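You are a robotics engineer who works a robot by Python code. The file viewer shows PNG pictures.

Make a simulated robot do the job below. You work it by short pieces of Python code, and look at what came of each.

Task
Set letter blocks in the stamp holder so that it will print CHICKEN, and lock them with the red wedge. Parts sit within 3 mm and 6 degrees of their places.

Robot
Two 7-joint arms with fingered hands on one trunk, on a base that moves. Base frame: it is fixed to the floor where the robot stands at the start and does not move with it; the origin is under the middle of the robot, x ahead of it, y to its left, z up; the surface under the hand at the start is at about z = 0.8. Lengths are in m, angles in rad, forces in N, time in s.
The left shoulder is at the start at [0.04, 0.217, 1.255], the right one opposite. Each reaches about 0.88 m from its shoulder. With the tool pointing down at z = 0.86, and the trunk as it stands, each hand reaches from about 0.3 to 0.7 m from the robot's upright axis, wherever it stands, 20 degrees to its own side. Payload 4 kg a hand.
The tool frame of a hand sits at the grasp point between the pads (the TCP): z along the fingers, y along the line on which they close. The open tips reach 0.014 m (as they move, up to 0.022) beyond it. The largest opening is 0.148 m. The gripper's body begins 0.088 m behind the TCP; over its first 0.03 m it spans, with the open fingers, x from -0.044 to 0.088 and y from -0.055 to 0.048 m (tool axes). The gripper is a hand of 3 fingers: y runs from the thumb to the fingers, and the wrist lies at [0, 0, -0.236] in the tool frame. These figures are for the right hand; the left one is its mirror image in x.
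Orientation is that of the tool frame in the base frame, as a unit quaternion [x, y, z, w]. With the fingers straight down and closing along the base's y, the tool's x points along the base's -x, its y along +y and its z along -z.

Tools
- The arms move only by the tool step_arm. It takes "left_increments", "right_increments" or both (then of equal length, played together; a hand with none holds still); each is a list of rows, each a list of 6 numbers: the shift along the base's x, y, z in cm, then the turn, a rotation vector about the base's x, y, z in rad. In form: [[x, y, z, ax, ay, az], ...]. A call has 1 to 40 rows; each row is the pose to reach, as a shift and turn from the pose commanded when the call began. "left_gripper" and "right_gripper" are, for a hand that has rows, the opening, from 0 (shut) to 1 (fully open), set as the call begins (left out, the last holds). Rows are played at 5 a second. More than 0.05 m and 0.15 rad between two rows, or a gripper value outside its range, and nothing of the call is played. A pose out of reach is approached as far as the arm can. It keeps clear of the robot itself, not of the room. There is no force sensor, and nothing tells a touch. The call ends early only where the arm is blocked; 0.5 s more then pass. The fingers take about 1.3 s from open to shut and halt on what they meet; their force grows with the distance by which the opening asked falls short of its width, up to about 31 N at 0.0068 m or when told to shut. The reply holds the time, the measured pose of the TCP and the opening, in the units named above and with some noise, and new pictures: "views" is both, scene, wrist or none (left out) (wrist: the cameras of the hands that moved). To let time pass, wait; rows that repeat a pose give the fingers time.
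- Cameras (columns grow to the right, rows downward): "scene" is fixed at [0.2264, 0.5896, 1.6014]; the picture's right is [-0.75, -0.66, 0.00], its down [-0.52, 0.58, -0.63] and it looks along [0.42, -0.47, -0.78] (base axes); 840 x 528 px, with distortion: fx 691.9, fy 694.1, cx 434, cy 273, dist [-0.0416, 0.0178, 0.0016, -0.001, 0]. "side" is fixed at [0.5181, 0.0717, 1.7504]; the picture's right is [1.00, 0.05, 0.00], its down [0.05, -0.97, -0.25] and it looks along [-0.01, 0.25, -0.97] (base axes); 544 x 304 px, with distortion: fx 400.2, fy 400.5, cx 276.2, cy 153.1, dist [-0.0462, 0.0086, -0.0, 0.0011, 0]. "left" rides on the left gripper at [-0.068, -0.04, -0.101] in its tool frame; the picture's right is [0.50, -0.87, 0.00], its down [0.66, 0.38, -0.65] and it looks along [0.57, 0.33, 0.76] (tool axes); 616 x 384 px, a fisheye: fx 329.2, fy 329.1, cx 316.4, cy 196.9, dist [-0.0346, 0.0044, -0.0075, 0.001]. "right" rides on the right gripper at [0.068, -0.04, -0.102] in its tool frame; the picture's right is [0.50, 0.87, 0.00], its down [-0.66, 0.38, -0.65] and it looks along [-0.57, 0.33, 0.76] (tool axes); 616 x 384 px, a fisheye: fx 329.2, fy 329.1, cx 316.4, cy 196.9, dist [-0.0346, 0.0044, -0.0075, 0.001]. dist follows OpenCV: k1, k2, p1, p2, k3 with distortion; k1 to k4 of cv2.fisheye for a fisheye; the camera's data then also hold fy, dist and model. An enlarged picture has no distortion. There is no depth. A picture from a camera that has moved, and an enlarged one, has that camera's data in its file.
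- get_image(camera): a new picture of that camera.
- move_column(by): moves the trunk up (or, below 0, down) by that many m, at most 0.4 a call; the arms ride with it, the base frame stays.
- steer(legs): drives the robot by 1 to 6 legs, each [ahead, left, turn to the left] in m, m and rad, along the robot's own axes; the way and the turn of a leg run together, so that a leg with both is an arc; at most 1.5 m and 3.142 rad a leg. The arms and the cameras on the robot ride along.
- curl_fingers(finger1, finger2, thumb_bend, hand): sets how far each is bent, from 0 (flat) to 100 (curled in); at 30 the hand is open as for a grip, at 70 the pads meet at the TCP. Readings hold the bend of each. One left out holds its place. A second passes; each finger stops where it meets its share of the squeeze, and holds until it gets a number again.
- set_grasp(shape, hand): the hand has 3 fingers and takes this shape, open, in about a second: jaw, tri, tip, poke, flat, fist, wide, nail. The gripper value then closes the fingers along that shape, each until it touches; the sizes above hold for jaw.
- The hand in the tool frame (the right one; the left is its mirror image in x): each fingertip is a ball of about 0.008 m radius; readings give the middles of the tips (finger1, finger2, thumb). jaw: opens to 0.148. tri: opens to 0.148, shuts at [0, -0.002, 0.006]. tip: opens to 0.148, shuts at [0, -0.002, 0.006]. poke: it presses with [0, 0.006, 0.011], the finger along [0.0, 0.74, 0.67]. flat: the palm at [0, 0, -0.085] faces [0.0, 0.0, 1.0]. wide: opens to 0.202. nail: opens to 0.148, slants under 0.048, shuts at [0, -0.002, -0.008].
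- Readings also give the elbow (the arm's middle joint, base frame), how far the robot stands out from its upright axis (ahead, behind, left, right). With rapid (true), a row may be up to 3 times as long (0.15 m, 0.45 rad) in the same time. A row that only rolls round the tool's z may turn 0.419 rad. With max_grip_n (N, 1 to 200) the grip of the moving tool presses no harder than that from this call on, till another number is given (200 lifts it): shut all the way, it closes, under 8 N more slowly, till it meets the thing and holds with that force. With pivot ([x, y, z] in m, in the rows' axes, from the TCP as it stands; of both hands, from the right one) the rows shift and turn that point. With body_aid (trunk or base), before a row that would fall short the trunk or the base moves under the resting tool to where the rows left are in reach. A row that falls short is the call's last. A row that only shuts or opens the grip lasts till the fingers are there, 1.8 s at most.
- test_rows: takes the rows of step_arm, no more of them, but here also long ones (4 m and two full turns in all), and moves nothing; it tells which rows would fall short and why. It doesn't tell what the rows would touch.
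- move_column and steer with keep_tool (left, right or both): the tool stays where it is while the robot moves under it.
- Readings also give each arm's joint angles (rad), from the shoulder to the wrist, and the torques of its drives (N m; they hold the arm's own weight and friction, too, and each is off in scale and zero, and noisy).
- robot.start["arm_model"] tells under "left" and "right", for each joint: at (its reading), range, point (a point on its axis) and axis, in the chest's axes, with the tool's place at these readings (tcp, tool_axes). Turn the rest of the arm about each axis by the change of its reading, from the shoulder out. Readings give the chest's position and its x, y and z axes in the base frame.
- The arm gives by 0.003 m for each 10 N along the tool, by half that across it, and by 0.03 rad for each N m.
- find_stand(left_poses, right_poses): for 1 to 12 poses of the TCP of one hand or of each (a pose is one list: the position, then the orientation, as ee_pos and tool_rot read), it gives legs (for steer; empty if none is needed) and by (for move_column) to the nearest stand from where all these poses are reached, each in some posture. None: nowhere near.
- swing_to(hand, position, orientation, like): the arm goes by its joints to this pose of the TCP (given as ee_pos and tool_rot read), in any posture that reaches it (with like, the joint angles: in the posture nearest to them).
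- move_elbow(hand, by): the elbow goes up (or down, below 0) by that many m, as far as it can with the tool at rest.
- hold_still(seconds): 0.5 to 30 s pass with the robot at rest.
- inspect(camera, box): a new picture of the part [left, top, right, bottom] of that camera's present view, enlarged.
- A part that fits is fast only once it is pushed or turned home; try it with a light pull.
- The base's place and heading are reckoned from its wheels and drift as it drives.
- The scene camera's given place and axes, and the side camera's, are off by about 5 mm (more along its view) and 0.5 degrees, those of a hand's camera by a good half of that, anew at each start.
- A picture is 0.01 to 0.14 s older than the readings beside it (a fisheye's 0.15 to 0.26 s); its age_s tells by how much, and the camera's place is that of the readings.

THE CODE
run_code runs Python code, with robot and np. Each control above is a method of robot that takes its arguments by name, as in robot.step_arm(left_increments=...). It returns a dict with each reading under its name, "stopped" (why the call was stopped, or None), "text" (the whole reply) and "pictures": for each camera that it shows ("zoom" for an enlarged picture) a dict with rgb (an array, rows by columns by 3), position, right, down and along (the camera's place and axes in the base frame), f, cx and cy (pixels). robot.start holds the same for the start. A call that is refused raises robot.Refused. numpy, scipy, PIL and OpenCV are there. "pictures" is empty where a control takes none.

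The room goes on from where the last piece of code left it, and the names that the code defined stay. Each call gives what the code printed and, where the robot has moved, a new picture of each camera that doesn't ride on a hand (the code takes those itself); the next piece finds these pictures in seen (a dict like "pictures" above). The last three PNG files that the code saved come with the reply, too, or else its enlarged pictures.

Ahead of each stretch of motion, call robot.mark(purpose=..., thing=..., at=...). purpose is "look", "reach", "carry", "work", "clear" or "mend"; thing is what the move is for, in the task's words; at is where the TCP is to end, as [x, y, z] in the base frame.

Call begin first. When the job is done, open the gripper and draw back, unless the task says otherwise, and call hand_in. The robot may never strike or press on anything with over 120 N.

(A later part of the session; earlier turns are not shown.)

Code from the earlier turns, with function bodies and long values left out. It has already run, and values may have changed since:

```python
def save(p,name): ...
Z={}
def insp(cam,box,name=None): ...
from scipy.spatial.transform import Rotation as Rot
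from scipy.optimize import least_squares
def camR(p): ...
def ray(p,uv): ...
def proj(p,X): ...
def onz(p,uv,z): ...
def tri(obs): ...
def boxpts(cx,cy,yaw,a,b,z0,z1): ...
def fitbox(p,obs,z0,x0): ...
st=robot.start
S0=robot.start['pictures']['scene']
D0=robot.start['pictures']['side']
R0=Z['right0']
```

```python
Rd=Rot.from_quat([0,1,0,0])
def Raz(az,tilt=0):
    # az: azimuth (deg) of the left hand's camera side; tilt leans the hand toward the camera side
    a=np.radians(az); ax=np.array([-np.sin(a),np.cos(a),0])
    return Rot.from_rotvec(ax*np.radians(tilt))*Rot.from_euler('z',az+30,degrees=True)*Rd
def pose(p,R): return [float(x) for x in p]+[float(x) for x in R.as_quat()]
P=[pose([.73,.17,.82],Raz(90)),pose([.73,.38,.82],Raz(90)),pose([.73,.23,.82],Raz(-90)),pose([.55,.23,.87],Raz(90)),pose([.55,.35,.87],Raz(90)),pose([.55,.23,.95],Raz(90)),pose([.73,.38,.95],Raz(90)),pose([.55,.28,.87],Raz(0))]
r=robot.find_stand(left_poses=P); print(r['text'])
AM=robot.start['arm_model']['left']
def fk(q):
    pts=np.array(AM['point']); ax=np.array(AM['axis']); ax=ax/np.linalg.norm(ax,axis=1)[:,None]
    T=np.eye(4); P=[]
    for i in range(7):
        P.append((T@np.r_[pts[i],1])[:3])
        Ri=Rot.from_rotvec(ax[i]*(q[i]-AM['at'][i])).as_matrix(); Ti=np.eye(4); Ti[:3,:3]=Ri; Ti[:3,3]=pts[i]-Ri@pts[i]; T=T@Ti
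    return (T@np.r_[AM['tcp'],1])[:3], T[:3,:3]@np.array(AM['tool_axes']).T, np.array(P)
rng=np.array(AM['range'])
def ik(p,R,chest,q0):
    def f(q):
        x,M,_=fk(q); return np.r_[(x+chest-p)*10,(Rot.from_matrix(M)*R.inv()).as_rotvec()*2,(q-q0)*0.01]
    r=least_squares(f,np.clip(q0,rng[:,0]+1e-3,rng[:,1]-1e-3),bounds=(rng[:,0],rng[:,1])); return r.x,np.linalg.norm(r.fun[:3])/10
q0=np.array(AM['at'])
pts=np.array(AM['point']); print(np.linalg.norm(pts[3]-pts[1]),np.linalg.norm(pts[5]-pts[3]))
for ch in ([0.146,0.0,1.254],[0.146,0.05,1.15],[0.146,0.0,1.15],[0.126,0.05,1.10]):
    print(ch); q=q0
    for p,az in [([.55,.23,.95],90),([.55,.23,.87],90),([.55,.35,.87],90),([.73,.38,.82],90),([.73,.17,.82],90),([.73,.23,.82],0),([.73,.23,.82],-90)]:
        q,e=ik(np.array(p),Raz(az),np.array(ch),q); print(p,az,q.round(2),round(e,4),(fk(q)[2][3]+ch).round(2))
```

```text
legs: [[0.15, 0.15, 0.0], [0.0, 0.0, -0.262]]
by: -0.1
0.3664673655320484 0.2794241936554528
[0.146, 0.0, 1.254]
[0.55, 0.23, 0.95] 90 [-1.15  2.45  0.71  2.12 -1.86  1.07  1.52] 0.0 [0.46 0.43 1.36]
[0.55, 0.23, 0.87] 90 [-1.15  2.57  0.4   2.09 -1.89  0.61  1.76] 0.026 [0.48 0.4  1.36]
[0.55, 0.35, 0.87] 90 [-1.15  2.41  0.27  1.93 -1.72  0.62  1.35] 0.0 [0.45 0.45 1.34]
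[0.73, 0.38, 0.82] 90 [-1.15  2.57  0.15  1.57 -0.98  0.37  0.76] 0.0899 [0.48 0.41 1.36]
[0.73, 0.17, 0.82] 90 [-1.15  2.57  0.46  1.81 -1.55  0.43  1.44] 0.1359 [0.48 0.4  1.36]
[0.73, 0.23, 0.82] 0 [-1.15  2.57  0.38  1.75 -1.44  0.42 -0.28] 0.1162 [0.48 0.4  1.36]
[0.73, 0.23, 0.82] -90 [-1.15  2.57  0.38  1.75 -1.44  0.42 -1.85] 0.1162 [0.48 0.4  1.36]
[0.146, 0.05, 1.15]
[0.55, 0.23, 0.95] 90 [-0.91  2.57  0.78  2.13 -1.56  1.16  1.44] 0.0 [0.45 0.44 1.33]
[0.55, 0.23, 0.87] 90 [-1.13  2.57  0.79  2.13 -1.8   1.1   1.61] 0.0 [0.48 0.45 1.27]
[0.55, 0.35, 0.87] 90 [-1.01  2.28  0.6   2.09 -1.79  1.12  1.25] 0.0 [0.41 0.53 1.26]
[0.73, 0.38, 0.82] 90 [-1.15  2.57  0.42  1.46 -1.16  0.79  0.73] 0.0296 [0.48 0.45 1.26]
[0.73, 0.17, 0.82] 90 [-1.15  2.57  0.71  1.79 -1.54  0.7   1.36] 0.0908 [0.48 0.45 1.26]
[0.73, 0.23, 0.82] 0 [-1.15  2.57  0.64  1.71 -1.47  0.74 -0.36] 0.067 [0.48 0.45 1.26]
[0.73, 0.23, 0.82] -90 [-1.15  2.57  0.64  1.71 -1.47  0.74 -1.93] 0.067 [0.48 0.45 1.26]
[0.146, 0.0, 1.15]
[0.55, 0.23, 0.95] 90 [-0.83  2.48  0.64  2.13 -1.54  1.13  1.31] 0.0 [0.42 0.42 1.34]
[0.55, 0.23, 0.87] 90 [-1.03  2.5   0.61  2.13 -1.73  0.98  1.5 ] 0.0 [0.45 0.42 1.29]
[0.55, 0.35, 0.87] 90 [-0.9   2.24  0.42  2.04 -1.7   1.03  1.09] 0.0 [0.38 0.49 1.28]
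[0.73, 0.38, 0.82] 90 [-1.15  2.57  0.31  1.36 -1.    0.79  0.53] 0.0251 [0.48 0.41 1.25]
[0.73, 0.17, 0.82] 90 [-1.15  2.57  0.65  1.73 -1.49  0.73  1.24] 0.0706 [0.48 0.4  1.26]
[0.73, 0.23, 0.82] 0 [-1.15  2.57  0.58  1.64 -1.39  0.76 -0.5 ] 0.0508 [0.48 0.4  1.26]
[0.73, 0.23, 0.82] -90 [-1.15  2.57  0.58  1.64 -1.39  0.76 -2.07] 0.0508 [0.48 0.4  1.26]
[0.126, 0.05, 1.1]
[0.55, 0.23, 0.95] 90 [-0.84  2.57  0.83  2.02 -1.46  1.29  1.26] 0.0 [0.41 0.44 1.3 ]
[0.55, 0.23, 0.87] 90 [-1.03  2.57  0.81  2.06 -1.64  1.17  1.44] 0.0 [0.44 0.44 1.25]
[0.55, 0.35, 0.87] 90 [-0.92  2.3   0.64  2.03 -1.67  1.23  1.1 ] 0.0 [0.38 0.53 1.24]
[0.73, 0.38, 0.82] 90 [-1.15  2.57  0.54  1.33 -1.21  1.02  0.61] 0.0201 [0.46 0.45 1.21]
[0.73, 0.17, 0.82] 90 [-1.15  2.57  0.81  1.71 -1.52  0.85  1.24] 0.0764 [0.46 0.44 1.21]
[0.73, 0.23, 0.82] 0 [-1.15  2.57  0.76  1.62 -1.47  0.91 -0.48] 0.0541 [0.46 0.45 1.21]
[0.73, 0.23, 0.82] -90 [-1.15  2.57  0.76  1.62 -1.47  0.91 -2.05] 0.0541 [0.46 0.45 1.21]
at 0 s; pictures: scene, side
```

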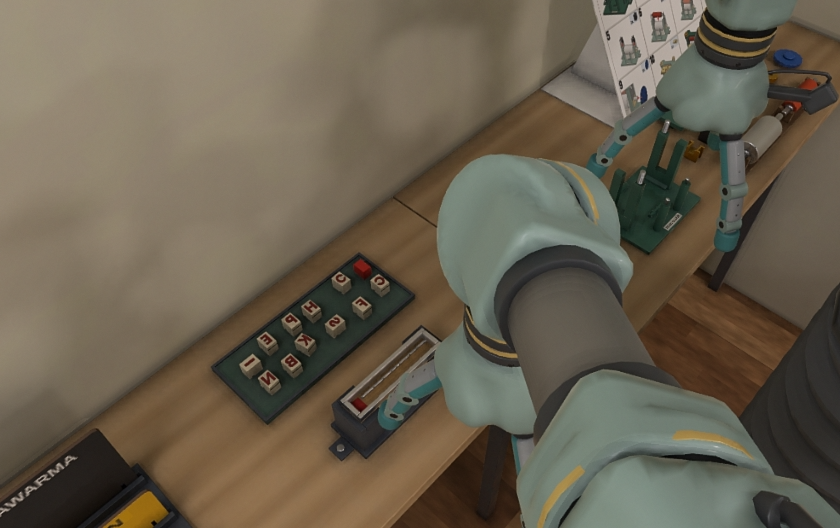

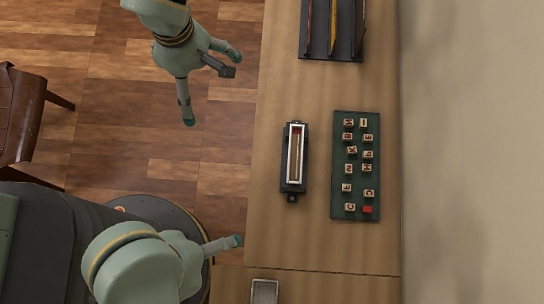

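```python
def ikb(p,R,base,dz,q0):
    Rb=Rot.from_euler('z',base[2]); ch=np.array([base[0],base[1],1.2543+dz])+Rb.apply([0.0058,0.0016,0])
    pl=Rb.inv().apply(np.array(p)-ch); Rl=Rb.inv()*R
    mid=rng.mean(1); half=(rng[:,1]-rng[:,0])/2
    def f(q):
        x,M,_=fk(q); return np.r_[(x-pl)*30,(Rot.from_matrix(M)*Rl.inv()).as_rotvec()*5,((q-mid)/half)**3*0.05]
    r=least_squares(f,np.clip(q0,rng[:,0]+1e-3,rng[:,1]-1e-3),bounds=(rng[:,0],rng[:,1]),max_nfev=40)
    q=r.x; return q,np.linalg.norm(r.fun[:3])/30,np.minimum(q-rng[:,0],rng[:,1]-q).min(),Rb.apply(fk(q)[2][3])+ch
T=[([.55,.23,.95],90),([.55,.23,.87],90),([.55,.35,.87],90),([.73,.38,.82],90),([.73,.17,.82],90),([.73,.23,.82],0),([.73,.23,.82],-90)]
import time; t0=time.time()
for base,dz in [((0.12,0.12,-0.5),-0.1),((0.12,0.10,-0.7),-0.1),((0.10,0.08,-0.7),-0.15),((0.12,0.12,-0.7),0),((0.10,0.05,-0.7),-0.1),((0.10,0.10,-0.9),-0.1)]:
    print(base,dz); q=q0
    for p,az in T:
        q,e,m,el=ikb(p,Raz(az),base,dz,q); print('  ',p,az,q.round(2),round(e,4),round(m,2),el.round(2))
print(time.time()-t0)
```

```text
(0.12, 0.12, -0.5) -0.1
   [0.55, 0.23, 0.95] 90 [-0.64  2.16  0.48  2.41 -1.76  1.26  1.79] 0.0 0.11 [0.53 0.48 1.31]
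   [0.55, 0.23, 0.87] 90 [-0.88  2.21  0.42  2.4  -1.99  1.05  2.02] 0.0 0.12 [0.57 0.45 1.28]
   [0.55, 0.35, 0.87] 90 [-0.15  1.83 -0.28  2.4  -2.07  1.28  1.51] 0.0 0.12 [0.47 0.58 1.24]
   [0.73, 0.38, 0.82] 90 [-0.92  2.1   0.15  1.63 -1.41  0.89  0.97] 0.0 0.23 [0.56 0.48 1.25]
   [0.73, 0.17, 0.82] 90 [-1.15  2.54  0.4   1.6  -1.27  0.82  1.35] 0.0 0.0 [0.61 0.32 1.26]
   [0.73, 0.23, 0.82] 0 [-1.13  2.36  0.43  1.65 -1.44  0.9  -0.26] 0.0 0.03 [0.6  0.39 1.25]
   [0.73, 0.23, 0.82] -90 [-1.13  2.36  0.43  1.65 -1.44  0.9  -1.83] 0.0 0.02 [0.6  0.39 1.25]
(0.12, 0.1, -0.7) -0.1
   [0.55, 0.23, 0.95] 90 [ 0.12  1.89 -0.23  2.51 -1.87  1.5   1.65] 0.0025 0.0 [0.53 0.5  1.27]
   [0.55, 0.23, 0.87] 90 [-0.17  1.75 -0.2   2.51 -2.17  1.43  1.78] 0.0015 0.0 [0.55 0.49 1.21]
   [0.55, 0.35, 0.87] 90 [ 0.58  2.06 -1.23  2.45 -2.03  1.05  1.48] 0.0 0.06 [0.45 0.54 1.28]
   [0.73, 0.38, 0.82] 90 [-0.01  1.81 -0.65  1.71 -1.66  1.05  0.93] 0.0 0.76 [0.54 0.5  1.22]
   [0.73, 0.17, 0.82] 90 [ 1.13  1.27 -1.34  1.78 -2.25  1.69  1.22] 0.0001 0.61 [0.61 0.42 1.1 ]
   [0.73, 0.23, 0.82] 0 [ 1.16  1.41 -1.43  1.8  -2.17  1.59 -0.41] 0.0 0.7 [0.58 0.46 1.12]
   [0.73, 0.23, 0.82] -90 [ 1.26  1.41 -1.54  1.8  -2.14  1.56 -1.97] 0.0 0.71 [0.58 0.46 1.13]
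(0.1, 0.08, -0.7) -0.15
   [0.55, 0.23, 0.95] 90 [ 0.37  1.97 -0.32  2.43 -1.74  1.6   1.44] 0.0 0.08 [0.47 0.49 1.24]
   [0.55, 0.23, 0.87] 90 [ 0.18  1.91 -0.45  2.47 -1.94  1.37  1.63] 0.0 0.04 [0.5  0.48 1.22]
   [0.55, 0.35, 0.87] 90 [ 0.8   2.13 -1.2   2.37 -1.86  1.28  1.16] 0.0 0.15 [0.39 0.54 1.23]
   [0.73, 0.38, 0.82] 90 [ 0.21  1.83 -0.73  1.63 -1.66  1.26  0.74] 0.0 0.74 [0.51 0.49 1.18]
   [0.73, 0.17, 0.82] 90 [ 1.45  1.32 -1.59  1.74 -2.16  1.74  1.12] 0.0 0.71 [0.58 0.41 1.09]
   [0.73, 0.23, 0.82] 0 [ 1.28  1.45 -1.42  1.75 -2.16  1.75 -0.58] 0.0 0.7 [0.56 0.45 1.09]
   [0.73, 0.23, 0.82] -90 [ 1.34  1.45 -1.48  1.75 -2.15  1.74 -2.15] 0.0 0.71 [0.56 0.45 1.09]
(0.12, 0.12, -0.7) 0
   [0.55, 0.23, 0.95] 90 [-0.62  1.88  0.1   2.51 -2.21  1.24  2.01] 0.0 0.01 [0.58 0.47 1.33]
   [0.55, 0.23, 0.87] 90 [-1.08  1.99  0.21  2.4  -2.45  0.98  2.31] 0.0 0.07 [0.62 0.41 1.3 ]
   [0.55, 0.35, 0.87] 90 [ 0.23  1.8  -1.16  2.35 -2.39  0.92  1.84] 0.0 0.16 [0.52 0.54 1.31]
   [0.73, 0.38, 0.82] 90 [ 0.42  1.52 -1.06  1.59 -1.94  1.11  1.  ] 0.0 0.92 [0.55 0.52 1.22]
   [0.73, 0.17, 0.82] 90 [ 1.04  1.13 -1.49  1.62 -2.22  1.4   1.35] 0.0 0.64 [0.62 0.4  1.17]
   [0.73, 0.23, 0.82] 0 [ 1.01  1.26 -1.51  1.65 -2.16  1.31 -0.28] 0.0 0.7 [0.6  0.44 1.18]
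   [0.73, 0.23, 0.82] -90 [ 1.04  1.26 -1.56  1.65 -2.14  1.3  -1.84] 0.0 0.72 [0.6  0.44 1.19]
(0.1, 0.05, -0.7) -0.1
   [0.55, 0.23, 0.95] 90 [ 0.51  1.98 -0.68  2.46 -1.85  1.44  1.44] 0.0 0.06 [0.46 0.48 1.28]
   [0.55, 0.23, 0.87] 90 [ 0.26  1.89 -0.76  2.45 -2.07  1.21  1.65] 0.0 0.07 [0.5  0.46 1.25]
   [0.55, 0.35, 0.87] 90 [ 0.54  2.14 -1.31  2.3  -1.85  0.89  1.25] 0.0 0.21 [0.42 0.49 1.31]
   [0.73, 0.38, 0.82] 90 [ 0.1   1.79 -0.79  1.54 -1.56  1.08  0.69] 0.0 0.78 [0.51 0.46 1.22]
   [0.73, 0.17, 0.82] 90 [ 1.2   1.36 -1.45  1.72 -2.16  1.61  1.11] 0.0 0.7 [0.57 0.39 1.12]
   [0.73, 0.23, 0.82] 0 [ 1.01  1.48 -1.28  1.71 -2.12  1.56 -0.57] 0.0 0.75 [0.55 0.43 1.13]
   [0.73, 0.23, 0.82] -90 [ 1.06  1.48 -1.35  1.71 -2.11  1.55 -2.14] 0.0 0.75 [0.55 0.43 1.13]
(0.1, 0.1, -0.9) -0.1
   [0.55, 0.23, 0.95] 90 [ 0.79  2.08 -0.98  2.51 -1.84  1.45  1.52] 0.0035 0.0 [0.49 0.49 1.28]
   [0.55, 0.23, 0.87] 90 [ 0.55  1.98 -1.13  2.51 -2.09  1.15  1.79] 0.0024 0.0 [0.53 0.46 1.27]
   [0.55, 0.35, 0.87] 90 [ 0.51  2.28 -1.52  2.4  -1.9   0.65  1.49] 0.0 0.11 [0.46 0.47 1.34]
   [0.73, 0.38, 0.82] 90 [ 0.22  1.96 -1.22  1.67 -1.24  0.74  0.76] 0.0 0.6 [0.56 0.43 1.27]
   [0.73, 0.17, 0.82] 90 [ 0.53  1.55 -0.84  1.82 -2.11  1.51  1.26] 0.0 0.7 [0.6  0.4  1.14]
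   [0.73, 0.23, 0.82] 0 [ 0.02  1.79 -0.64  1.82 -1.77  1.09 -0.3 ] 0.0 0.69 [0.59 0.41 1.22]
   [0.73, 0.23, 0.82] -90 [-0.09  1.83 -0.58  1.82 -1.71  1.02 -1.86] 0.0 0.69 [0.59 0.4  1.23]
5.539360046386719
at 0 s; pictures: none, as the robot has not moved
```

```python
T2=[([.73,.21,.95],-90),([.73,.21,.82],-90),([.55,.23,.92],90),([.55,.23,.87],90),([.55,.35,.87],90),([.73,.38,.82],90),([.73,.17,.82],90),([.73,.39,.82],120),([.55,.28,.87],0)]
def jac(q):
    x,M,P=fk(q); J=np.zeros((6,7))
    for i in range(7):
        dq=q.copy(); dq[i]+=1e-5; x2,M2,_=fk(dq); J[:3,i]=(x2-x)/1e-5/0.3; J[3:,i]=Rot.from_matrix(M2@M.T).as_rotvec()/1e-5
    return np.linalg.svd(J)[1][-1]
for base,dz in [((0.05,0.03,-0.7),-0.1),((0.05,0.03,-0.7),0),((0.04,0.03,-0.8),-0.1),((0.05,0.08,-0.8),-0.1)]:
    print(base,dz); q=q0
    for p,az in T2:
        q,e,m,el=ikb(p,Raz(az),base,dz,q); print('  ',p,az,q.round(2),round(e,4),round(m,2),el.round(2),round(jac(q),2))
```

```text
(0.05, 0.03, -0.7) -0.1
   [0.73, 0.21, 0.95] -90 [-0.51  2.    0.11  1.51 -1.54  1.41 -2.33] 0.0 0.57 [0.51 0.36 1.28] 0.26
   [0.73, 0.21, 0.82] -90 [-0.92  2.03  0.14  1.47 -1.34  0.96 -2.21] 0.0 0.23 [0.54 0.32 1.23] 0.23
   [0.55, 0.23, 0.92] 90 [ 0.3   2.   -0.69  2.27 -1.8   1.23  1.34] 0.0 0.24 [0.43 0.44 1.29] 0.28
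   [0.55, 0.23, 0.87] 90 [ 0.19  1.92 -0.72  2.26 -1.91  1.13  1.45] 0.0 0.26 [0.45 0.43 1.27] 0.26
   [0.55, 0.35, 0.87] 90 [ 0.48  2.09 -1.23  2.1  -1.67  0.91  1.03] 0.0 0.41 [0.38 0.46 1.3 ] 0.26
   [0.73, 0.38, 0.82] 90 [ 0.02  1.62 -0.48  1.24 -1.75  1.37  0.45] 0.0 0.95 [0.48 0.43 1.16] 0.11
   [0.73, 0.17, 0.82] 90 [ 1.11  1.3  -1.31  1.48 -2.17  1.66  0.89] 0.0001 0.69 [0.53 0.36 1.11] 0.33
   [0.73, 0.39, 0.82] 120 [ 0.12  1.62 -0.59  1.21 -1.73  1.37  0.94] 0.0 0.95 [0.47 0.43 1.16] 0.13
   [0.55, 0.28, 0.87] 0 [ 0.36  2.   -0.98  2.21 -1.83  1.02 -0.27] 0.0 0.3 [0.42 0.45 1.28] 0.28
(0.05, 0.03, -0.7) 0
   [0.73, 0.21, 0.95] -90 [-0.81  2.01  0.13  1.49 -1.41  1.07 -2.23] 0.0 0.34 [0.54 0.33 1.34] 0.24
   [0.73, 0.21, 0.82] -90 [-1.15  2.15  0.    1.49 -0.99  0.46 -2.16] 0.0213 0.0 [0.57 0.28 1.31] 0.2
   [0.55, 0.23, 0.92] 90 [-0.58  2.24 -0.53  2.22  1.45 -0.35 -1.01] 0.0001 0.3 [0.52 0.31 1.42] 0.11
   [0.55, 0.23, 0.87] 90 [-0.29  1.76 -0.49  2.15  1.51 -0.96 -0.98] 0.0 0.36 [0.48 0.42 1.3 ] 0.19
   [0.55, 0.35, 0.87] 90 [ 0.13  1.9  -1.17  2.    1.63 -0.59 -1.52] 0.0 0.51 [0.45 0.44 1.35] 0.17
   [0.73, 0.38, 0.82] 90 [ 0.08  1.34 -0.41  1.06  1.92 -1.39 -1.97] 0.0 0.94 [0.47 0.42 1.16] 0.19
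   [0.73, 0.17, 0.82] 90 [ 0.62  1.13 -0.82  1.32  1.74 -1.61 -1.36] 0.0 1.12 [0.52 0.34 1.13] 0.33
   [0.73, 0.39, 0.82] 120 [ 0.12  1.37 -0.51  1.03  1.97 -1.34 -1.49] 0.0 0.89 [0.48 0.42 1.17] 0.19
   [0.55, 0.28, 0.87] 0 [ 0.04  1.82 -0.91  2.1   1.52 -0.82 -2.75] 0.0 0.26 [0.46 0.43 1.32] 0.23
(0.04, 0.03, -0.8) -0.1
   [0.73, 0.21, 0.95] -90 [-0.19  1.93 -0.2   1.52 -1.59  1.44 -2.36] 0.0 0.64 [0.51 0.35 1.27] 0.22
   [0.73, 0.21, 0.82] -90 [-0.69  1.85  0.01  1.47 -1.5   1.07 -2.22] 0.0 0.46 [0.54 0.33 1.22] 0.19
   [0.55, 0.23, 0.92] 90 [ 0.34  2.15 -0.91  2.27 -1.67  1.01  1.32] 0.0 0.25 [0.42 0.4  1.33] 0.28
   [0.55, 0.23, 0.87] 90 [ 0.42  2.01 -1.04  2.25 -1.87  1.04  1.43] 0.0 0.26 [0.44 0.42 1.28] 0.28
   [0.55, 0.35, 0.87] 90 [ 0.46  2.18 -1.39  2.08 -1.52  0.74  0.96] 0.0 0.38 [0.39 0.43 1.32] 0.22
   [0.73, 0.38, 0.82] 90 [ 0.14  1.75 -0.91  1.21 -1.36  1.13  0.39] 0.0 0.81 [0.49 0.4  1.2 ] 0.19
   [0.73, 0.17, 0.82] 90 [ 1.04  1.44 -1.29  1.49 -2.08  1.58  0.9 ] 0.0 0.78 [0.53 0.35 1.13] 0.31
   [0.73, 0.39, 0.82] 120 [ 0.29  1.74 -1.02  1.18 -1.4   1.17  0.88] 0.0 0.83 [0.49 0.4  1.19] 0.2
   [0.55, 0.28, 0.87] 0 [ 0.49  2.09 -1.21  2.2  -1.76  0.92 -0.31] 0.0 0.32 [0.41 0.43 1.3 ] 0.26
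(0.05, 0.08, -0.8) -0.1
   [0.73, 0.21, 0.95] -90 [-0.36  1.96 -0.01  1.59 -1.59  1.42 -2.21] 0.0 0.61 [0.53 0.38 1.28] 0.25
   [0.73, 0.21, 0.82] -90 [-0.82  1.97  0.08  1.54 -1.43  0.98 -2.07] 0.0 0.33 [0.56 0.34 1.23] 0.23
   [0.55, 0.23, 0.92] 90 [ 0.29  2.04 -0.71  2.33 -1.8   1.17  1.51] 0.0 0.18 [0.46 0.45 1.3 ] 0.28
   [0.55, 0.23, 0.87] 90 [ 0.26  1.92 -0.78  2.32 -1.96  1.14  1.6 ] 0.0 0.19 [0.48 0.45 1.26] 0.27
   [0.55, 0.35, 0.87] 90 [ 0.52  2.14 -1.3   2.2  -1.74  0.87  1.21] 0.0 0.31 [0.41 0.48 1.31] 0.24
   [0.73, 0.38, 0.82] 90 [ 0.06  1.77 -0.78  1.38 -1.45  1.1   0.61] 0.0 0.79 [0.51 0.44 1.21] 0.2
   [0.73, 0.17, 0.82] 90 [ 1.15  1.37 -1.39  1.54 -2.12  1.61  1.02] 0.0 0.74 [0.55 0.38 1.12] 0.34
   [0.73, 0.39, 0.82] 120 [ 0.37  1.74 -1.    1.36 -1.57  1.19  1.1 ] 0.0 0.83 [0.5  0.45 1.2 ] 0.23
   [0.55, 0.28, 0.87] 0 [ 0.41  2.02 -1.05  2.29 -1.89  1.01 -0.1 ] 0.0 0.22 [0.45 0.47 1.29] 0.27
at 0 s; pictures: none, as the robot has not moved
```

```python
th=-0.8; d=Rot.from_euler('z',-th/2).apply([0.05,0.06,0])/(np.sin(th/2)/(th/2))
robot.mark(purpose='reach',thing='first letter block C',at=[0.566,0.069,0.974])
r=robot.steer(legs=[[float(d[0]),float(d[1]),th]]); print(r['stopped'])
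r=robot.move_column(by=-0.12); print(r['text'])
ST=r
r=robot.get_image(camera='left'); Z['l1']=r['pictures']['left']; save(Z['l1'],'l1.png'); print(r['text'])
```

```text
None
time_s: 4.7
left_ee_pos: [0.5662, 0.0565, 0.9747]
left_tool_rot: [0.399, 0.917, -0.001, -0.001]
left_grip_width: 0.1478
left_shape: jaw
left_bend: [30.0, 30.0, 30.0]
left_fingertips: [[-0.0709, 0.0416, 0.0062], [0.0705, 0.0408, 0.0063], [-0.0004, -0.0819, 0.0063]]
left_joint angles: [-0.375, 2.079, 0.318, 2.192, -1.649, 1.449, -1.251]
left_joint torques: [7.92, 11.19, 5.91, -2.21, -0.05, -0.08, 0.06]
left_elbow: [0.5305, 0.3219, 1.2983]
right_ee_pos: [0.3441, -0.1859, 1.0017]
right_tool_rot: [0.399, 0.917, 0.0, -0.001]
right_grip_width: 0.1477
right_shape: jaw
right_bend: [30.0, 30.0, 30.0]
right_fingertips: [[0.0713, 0.0409, 0.0055], [-0.0712, 0.0407, 0.0065], [0.0004, -0.0815, 0.0059]]
right_joint angles: [1.609, 0.087, -1.267, 1.859, -2.325, 2.358, 2.487]
right_joint torques: [18.3, 0.94, 5.78, -0.61, -0.03, -0.14, -0.43]
right_elbow: [0.1643, -0.3879, 1.1572]
trunk travel left (down, up): [-0.305, 0.201]
robot x, y, heading: [0.0489, 0.0619, -0.82]
stands out: [0.478, 0.276, 0.615, 0.285]
chest position: [0.0546, 0.0565, 1.1357]
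chest axes: [[0.6823, -0.7311, -0.0037], [0.7311, 0.6823, -0.0018], [0.0039, -0.0015, 1.0]]
taken
at 5 s; pictures: scene, side, l1.png
```

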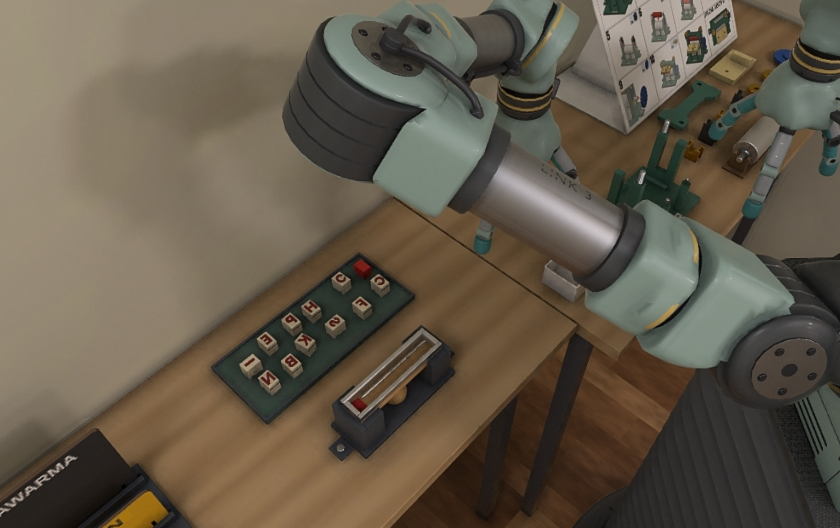

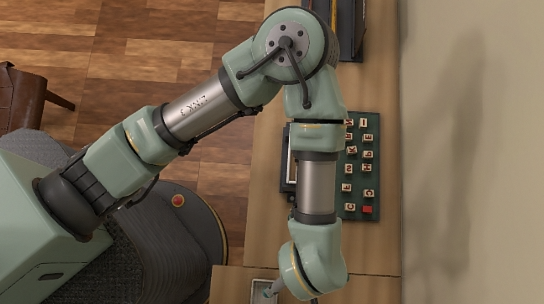

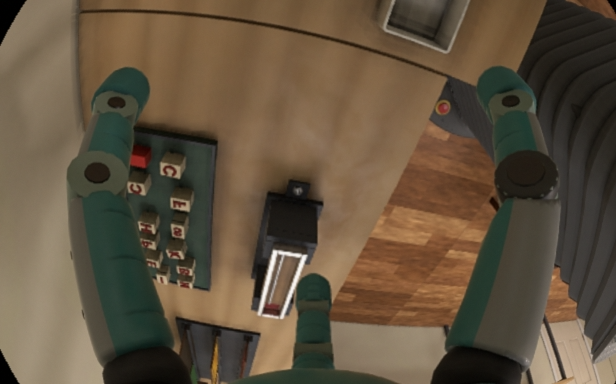

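```python
def tool(r,h='left'): return np.array(r[h+'_ee_pos']),Rot.from_quat(r[h+'_tool_rot'])
p=insp('left',[245,240,325,325],'l1_h')
p=insp('scene',[395,320,455,370],'c_h2')
p=insp('scene',[330,375,390,425],'c_h3')
for n in ['l1','l1_h']: print({k:v for k,v in Z[n].items() if k!='rgb'})
```

```text
{'position': array([ 0.5835, -0.0212,  1.0768]), 'right': array([-0.9745, -0.2244,  0.0028]), 'down': array([-0.1677,  0.7366,  0.6552]), 'along': array([-0.1492,  0.6379, -0.7555]), 'f': 329.2, 'cx': 316.4, 'cy': 196.9, 'fy': 329.1, 'dist': array([-0.0346,  0.0044, -0.0075,  0.001 ]), 'model': 'fisheye', 'age_s': 0.177}
{'position': array([ 0.5835, -0.0212,  1.0768]), 'right': array([-0.9745, -0.2244,  0.0028]), 'down': array([-0.1677,  0.7366,  0.6552]), 'along': array([-0.1492,  0.6379, -0.7555]), 'f': 2134.3, 'cx': 528.1, 'cy': -281.5, 'age_s': 0.177}
at 5 s; pictures: 033_zoom.png, 034_zoom.png, 035_zoom.png
```

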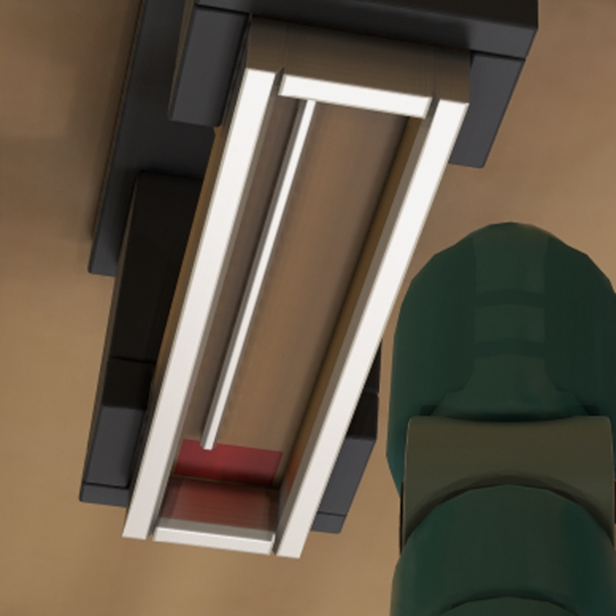

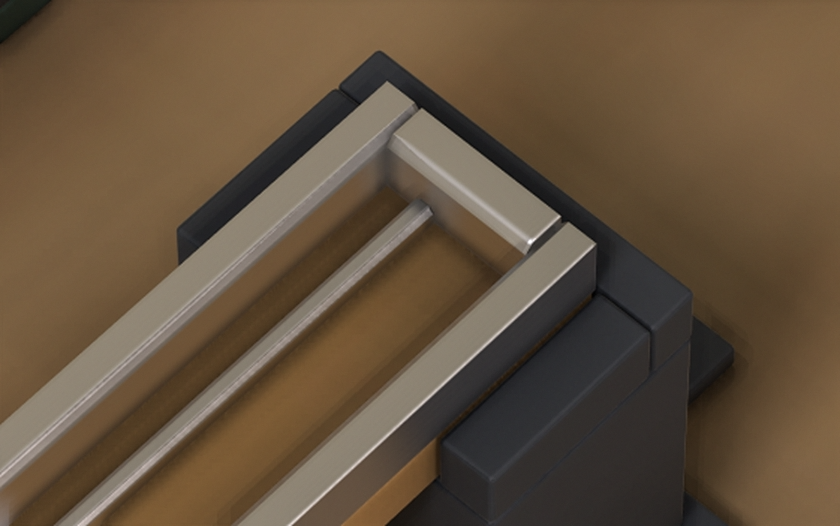

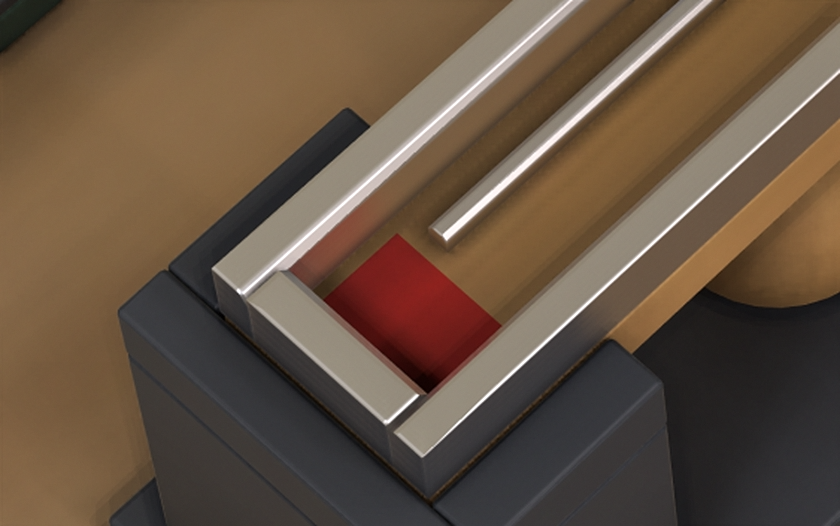

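```python
zt=0.871
a=onz(Z['c_h2'],(387,81),zt); b=onz(Z['c_h2'],(597,243),zt); c=onz(Z['c_h3'],(212,268),zt); d=onz(Z['c_h3'],(425,457),zt)
print(a,b,c,d,np.linalg.norm(a-b),np.linalg.norm(c-d),np.linalg.norm(a-c),np.linalg.norm(b-d))
ey=(c-a)/np.linalg.norm(c-a); ex=np.array([ey[1],-ey[0],0]); o=(a+b)/2
def loc(X): return np.array([(X-o)@ex,(X-o)@ey,X[2]-zt])*1000
for n,pic,uv,z in [('wall top inner','c_h2',(416,103),0),('wall top inner','c_h2',(568,222),0),('endwall top','c_h2',(393,133),0),('endwall top','c_h2',(529,241),0),('endwall far','c_h3',(281,270),0),('endwall far','c_h3',(420,391),0),
   ('red','c_h3',(397,234),-.010),('red','c_h3',(502,324),-.010),('rib end','c_h3',(429,229),-.008),('rib end','c_h3',(447,241),-.008)]:
    print(n,loc(onz(Z[pic],uv,zt+z)))
# wall height from the vertical outer edge
for pic,X,uv in [('c_h3',d,(427,500)),('c_h2',b,(595,292))]:
    hs=np.arange(0,0.02,0.0001); e=np.linalg.norm(proj(Z[pic],X-np.outer(hs,[0,0,1]))-uv,axis=1); print('wall h',hs[e.argmin()],e.min())
L=Z['l1_h']
for uv in [(246,68),(469,102),(122,536),(300,558)]: print(onz(L,uv,zt))
print(tri([(L,(246,68)),(Z['r_h'],(103,371))]),tri([(L,(122,536)),(Z['r_h'],(468,539))]))
def rows_to(cur,tgt,n=None,step=0.04,rstep=0.13,ease=True):
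    (p0,R0_),(p1,R1)=cur,tgt; dp=np.array(p1)-p0; rv=(R1*R0_.inv()).as_rotvec()
    if n is None: n=max(1,int(np.ceil(max(np.linalg.norm(dp)/step,np.linalg.norm(rv)/rstep))))
    return [[float(x) for x in np.r_[dp*100*s,rv*s]] for s in np.arange(1,n+1)/n]
cur=tool(ST)
print(robot.test_rows(left_increments=rows_to(cur,([.73,.229,.88],Raz(-90))))['text'])
```

```text
[0.5708 0.2256 0.871 ] [0.5365 0.2263 0.871 ] [0.5732 0.3666 0.871 ] [0.5386 0.3671 0.871 ] 0.034351887838255185 0.03459216845881034 0.14095400291612822 0.14081945092355802
wall top inner [12.4002 -0.058   0.    ]
wall top inner [-12.6314   0.1627   0.    ]
endwall top [11.4615  4.9949  0.    ]
endwall top [-11.031    5.2961   0.    ]
endwall far [ 11.282  135.8465  -0.    ]
endwall far [-11.1513 135.6534   0.    ]
red [  9.6281 120.6787 -10.    ]
red [ -7.4745 120.5135 -10.    ]
rib end [  6.4816 118.406   -8.    ]
rib end [  3.8562 118.0786  -8.    ]
wall h 0.010100000000000001 5.554436876671241
wall h 0.010700000000000001 1.2185159958220495
[0.5683 0.2289 0.871 ]
[0.5344 0.2294 0.871 ]
[0.5721 0.3711 0.871 ]
[0.5376 0.372  0.871 ]
(array([0.5676, 0.2293, 0.8689]), [1.5, 1.5]) (array([0.5709, 0.3712, 0.8686]), [2.4, 2.4])
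every row is in reach
left fingertips at the last pose, as now bent (base frame): [[0.8, 0.188, 0.874], [0.729, 0.311, 0.874], [0.658, 0.188, 0.874]]
at 5 s; pictures: scene, side
```

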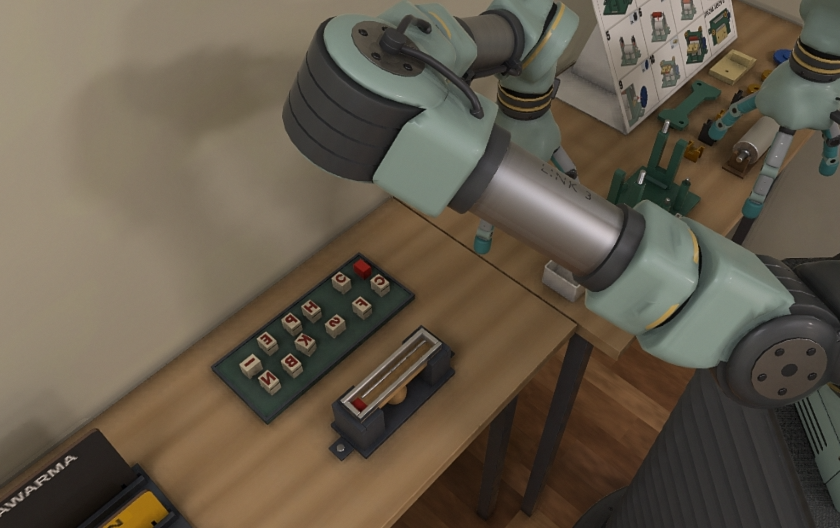

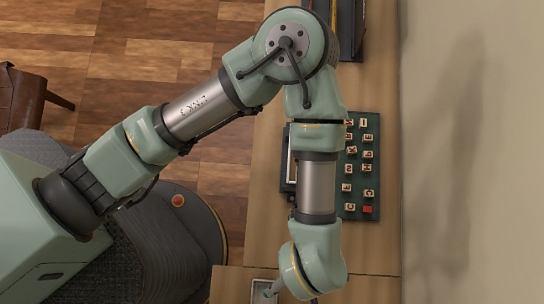

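```python
robot.mark(purpose='reach',thing='first letter block C',at=[0.733,0.231,0.83])
r=robot.set_grasp(shape='wide',hand='left'); print(r['left_bend'],r['left_fingertips'])
r=robot.curl_fingers(finger1=59,thumb_bend=59,hand='left'); print(r['text']); ST=r
r=robot.get_image(camera='left'); Z['l2']=r['pictures']['left']; save(Z['l2'],'l2.png')
```

```text
[5.0, 5.0, 0.0] [[-0.0945, 0.0556, -0.0113], [0.0951, 0.0549, -0.0109], [-0.0002, -0.1087, -0.0131]]
time_s: 7.9
left_ee_pos: [0.5651, 0.0563, 0.9759]
left_tool_rot: [0.399, 0.917, -0.001, -0.001]
left_grip_width: 0.0352
left_shape: fingers
left_bend: [59.0, 4.0, 59.0]
left_fingertips: [[-0.0248, 0.0146, 0.0057], [0.0945, 0.0549, -0.012], [0.0004, -0.0304, 0.007]]
left_joint angles: [-0.372, 2.079, 0.316, 2.197, -1.649, 1.45, -1.248]
left_joint torques: [8.32, 12.23, 6.21, -2.29, 0.04, 0.03, -0.03]
left_elbow: [0.5272, 0.3239, 1.2978]
right_ee_pos: [0.3439, -0.1865, 1.0022]
right_tool_rot: [0.399, 0.917, -0.001, -0.002]
right_grip_width: 0.1477
right_shape: jaw
right_bend: [30.0, 30.0, 30.0]
right_fingertips: [[0.0713, 0.0409, 0.0055], [-0.0712, 0.0407, 0.0065], [0.0004, -0.0815, 0.0059]]
right_joint angles: [1.607, 0.087, -1.267, 1.861, -2.327, 2.356, 2.489]
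right_joint torques: [19.22, 0.76, 5.32, -0.65, 0.02, -0.02, -0.48]
right_elbow: [0.1652, -0.3857, 1.1566]
trunk travel left (down, up): [-0.305, 0.201]
robot x, y, heading: [0.0489, 0.0619, -0.82]
stands out: [0.478, 0.276, 0.615, 0.285]
chest position: [0.0547, 0.0565, 1.1357]
chest axes: [[0.6823, -0.731, -0.0038], [0.731, 0.6823, -0.0019], [0.004, -0.0015, 1.0]]
at 8 s; pictures: scene, side, l2.png
```

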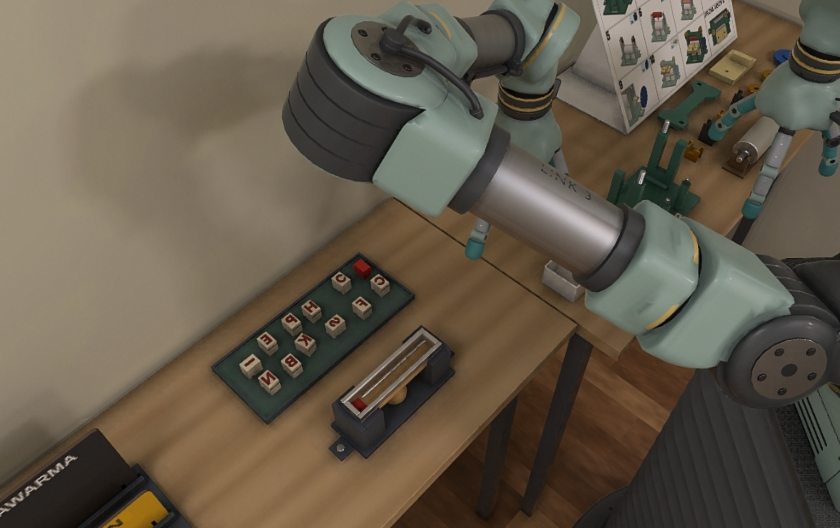

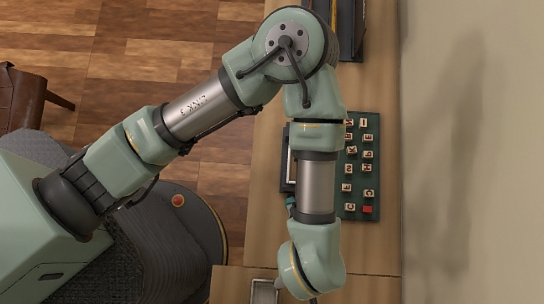

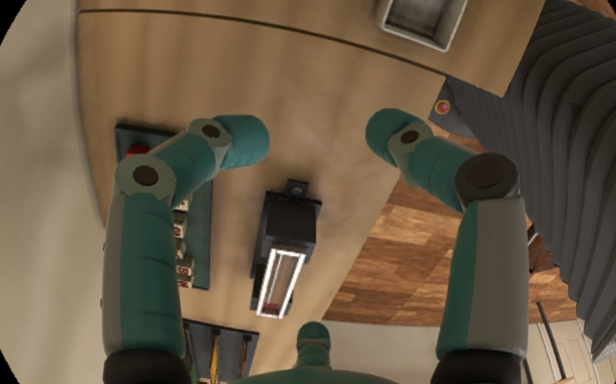

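```python
p=insp('left',[185,95,285,195],'l2_f1'); p=insp('left',[350,90,450,190],'l2_th')
tp,tR=tool(ST)
def totool(p,tp,tR):
    q=dict(p); q['position']=tR.inv().apply(p['position']-tp)
    for k in ('right','down','along'): q[k]=tR.inv().apply(np.array(p[k],float))
    return q
Lt=totool(Z['l2'],tp,tR); print(Lt['position'],Lt['right'],Lt['down'],Lt['along'])
def onplane(p,uv,n,c):
    o,d=ray(p,uv); return o+d*(c-o@n)/(d@n)
# thumb plane is tool x=0, its camera-side face at x=-0.0095
for uv in [(409,137),(487,178)]: print('thumb',onplane(Lt,uv,np.array([1,0,0.]),-0.0095))
n1=np.array([-0.5,-0.866,0]); e1=np.array([-0.866,0.5,0])
for uv in [(211,131),(146,176)]:
    X=onplane(Lt,uv,n1,0.0095); print('f1',X@e1,X[2])
for n,i in (('l2_f1',0),('l2_th',2)): print(proj(totool(Z[n],tp,tR),np.array(ST['left_fingertips'][i])),Z[n]['f'])
```

```text
[-0.0678 -0.0402 -0.1016] [ 0.4998 -0.8661  0.0002] [ 0.655   0.3778 -0.6544] [0.5668 0.3271 0.7561]
thumb [-0.0095 -0.0401 -0.0145]
thumb [-0.0095 -0.0544 -0.0444]
f1 0.04306747667912576 -0.012879296027927895
f1 0.0531218707520774 -0.04281412788982801
[[410.43   310.1128]] 1781.4
[[182.8885 322.5202]] 1763.2
at 8 s; pictures: 042_zoom.png, 043_zoom.png
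```

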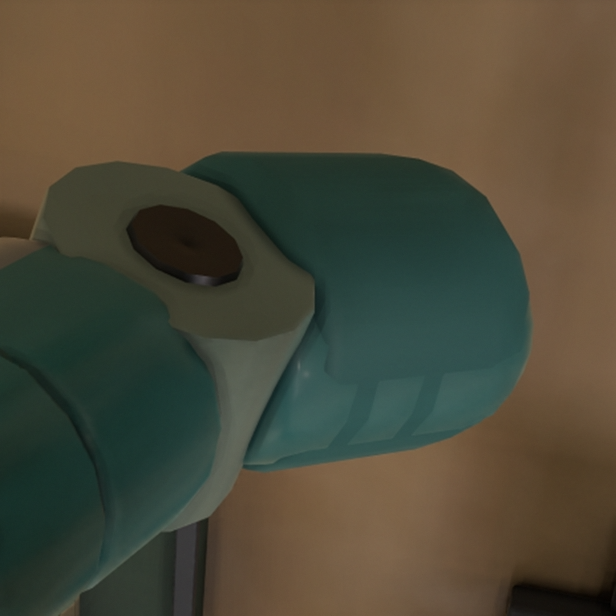

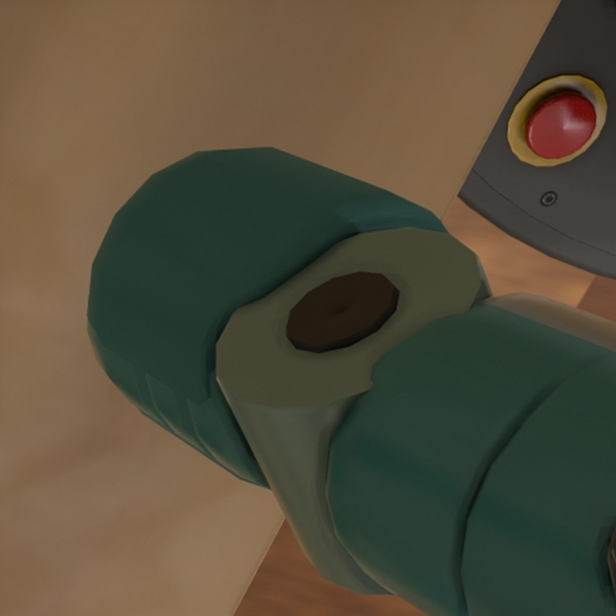

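```python
from scipy.interpolate import PchipInterpolator
CMD=[np.array([0.5657,0.0564,0.9753]),tool(ST)[1]]
LOG=[]
def path_rows(wps,v=0.032,w=0.125,nmin=2):
    # wps: list of (pos, az[, tilt]); the path runs through them, eased at both ends
    P=np.array([CMD[0]]+[np.array(x[0],float) for x in wps]); A=np.array([AZ]+[x[1] for x in wps],float); Tl=np.array([TILT]+[x[2] if len(x)>2 else 0 for x in wps],float)
    seg=np.maximum(np.linalg.norm(np.diff(P,axis=0),axis=1)/v,np.radians(np.hypot(np.diff(A),np.diff(Tl)))/w)+1e-6
    for i,x in enumerate(wps):
        if len(x)>3: seg[i]=max(seg[i],x[3])
    s=np.r_[0,np.cumsum(seg)]; n=max(nmin,int(np.ceil(s[-1]))+(2 if s[-1]>3 else 0))
    wts=np.ones(n)
    if n>=5: wts[0]=wts[-1]=0.45; wts[1]=wts[-2]=0.85
    t=np.cumsum(wts)/wts.sum()*s[-1]
    F=PchipInterpolator(s,np.c_[P,A,Tl]) if len(s)>2 else (lambda t: np.array([np.interp(t,s,c) for c in np.c_[P,A,Tl].T]).T)
    Y=F(t); Y[-1]=np.r_[P[-1],A[-1],Tl[-1]]; rows=[]
    for y in Y:
        rv=(Raz(y[3],y[4])*CMD[1].inv()).as_rotvec()
        rows.append([float(x) for x in np.r_[(y[:3]-CMD[0])*100,rv]])
    return rows,Y
def go(wps,v=0.032,w=0.125,nmin=2,test=False,**kw):
    global ST,AZ,TILT
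    rows,Y=path_rows(wps,v,w,nmin)
    if test: print(len(rows),robot.test_rows(left_increments=rows)['text']); return
    r=robot.step_arm(left_increments=rows,**kw); ST=r
    CMD[0]=Y[-1,:3].copy(); CMD[1]=Raz(Y[-1,3],Y[-1,4]); AZ=Y[-1,3]; TILT=Y[-1,4]
    p,R=tool(r); LOG.append((CMD[0].copy(),AZ,p,R))
    print('rows',len(rows),'stopped',r['stopped'],'t',r['time_s'],'pos',p,'err mm',((p-CMD[0])*1000).round(1),'rot err deg',np.degrees((R*CMD[1].inv()).as_rotvec()).round(2),'q',np.round(r['left_joint angles'],2),'elbow',r['left_elbow'])
    if r['stopped']: print(r['text'])
    return r
def azof(R):
    u=R.apply([-0.866,-0.5,0]); return np.degrees(np.arctan2(u[1],u[0]))
AZ=azof(CMD[1]); TILT=0; print(AZ)
def snap(name):
    r=robot.get_image(camera='left'); Z[name]=r['pictures']['left']; Z[name]['tool']=tool(ST); Z[name]['cmd']=(CMD[0].copy(),CMD[1]); Z[name]['tips']=np.array(ST['left_fingertips']); save(Z[name],name+'.png'); return Z[name]
def zoom(name,box):
    p=insp('left',[int(b) for b in box],name); p['tool']=tool(ST); p['cmd']=(CMD[0].copy(),CMD[1]); p['tips']=np.array(ST['left_fingertips']); return p
go([([0.70,0.205,0.915],-90),([0.730,0.232,0.875],-90)])
snap('l3')
```

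```text
-77.02980758799389
rows 11 stopped None t 11.4 pos [0.7287 0.2327 0.8747] err mm [-1.3  0.7 -0.3] rot err deg [ 0.2  -0.11 -0.1 ] q [-0.04  1.79 -0.31  1.61 -1.77  1.44 -2.24] elbow [0.5188, 0.3991, 1.2055]
at 11 s; pictures: scene, side, l3.png
```

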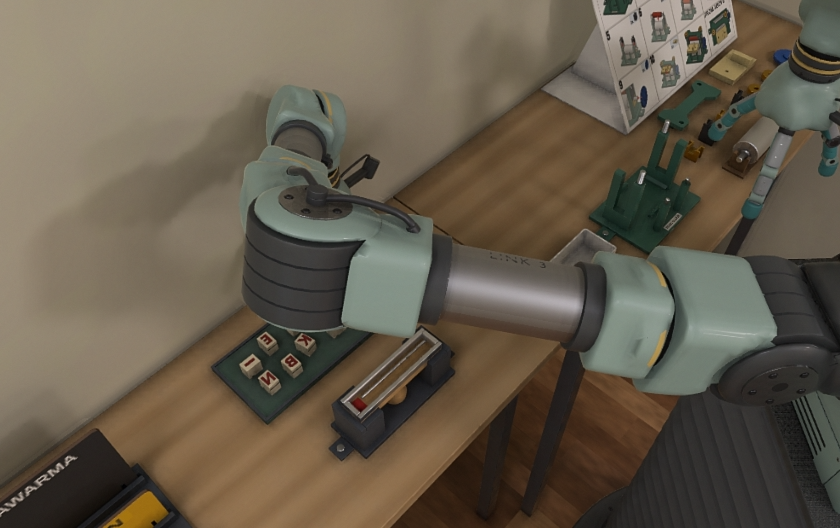

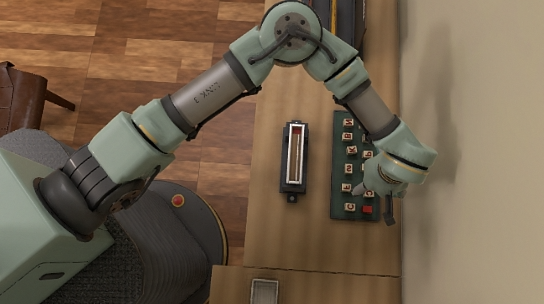

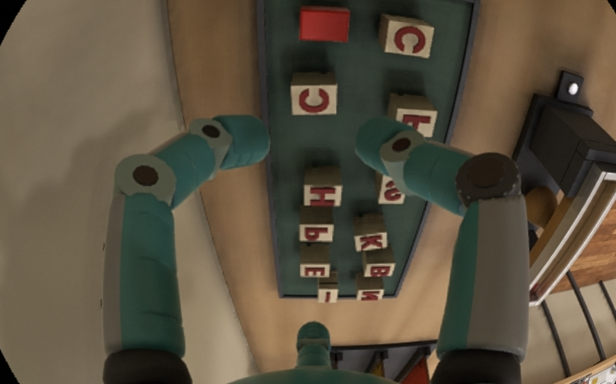

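```python
print(ST['left_bend'],ST['left_fingertips'])
zoom('l3_c',[275,60,355,130]); zoom('l3_w',[290,0,440,70]); zoom('l3_r',[290,160,420,310])
```

```text
[59.0, 4.0, 59.0] [[-0.0248, 0.0146, 0.0057], [0.0945, 0.0549, -0.012], [-0.001, -0.0279, 0.0057]]
at 11 s; pictures: 047_zoom.png, 048_zoom.png, 049_zoom.png
```

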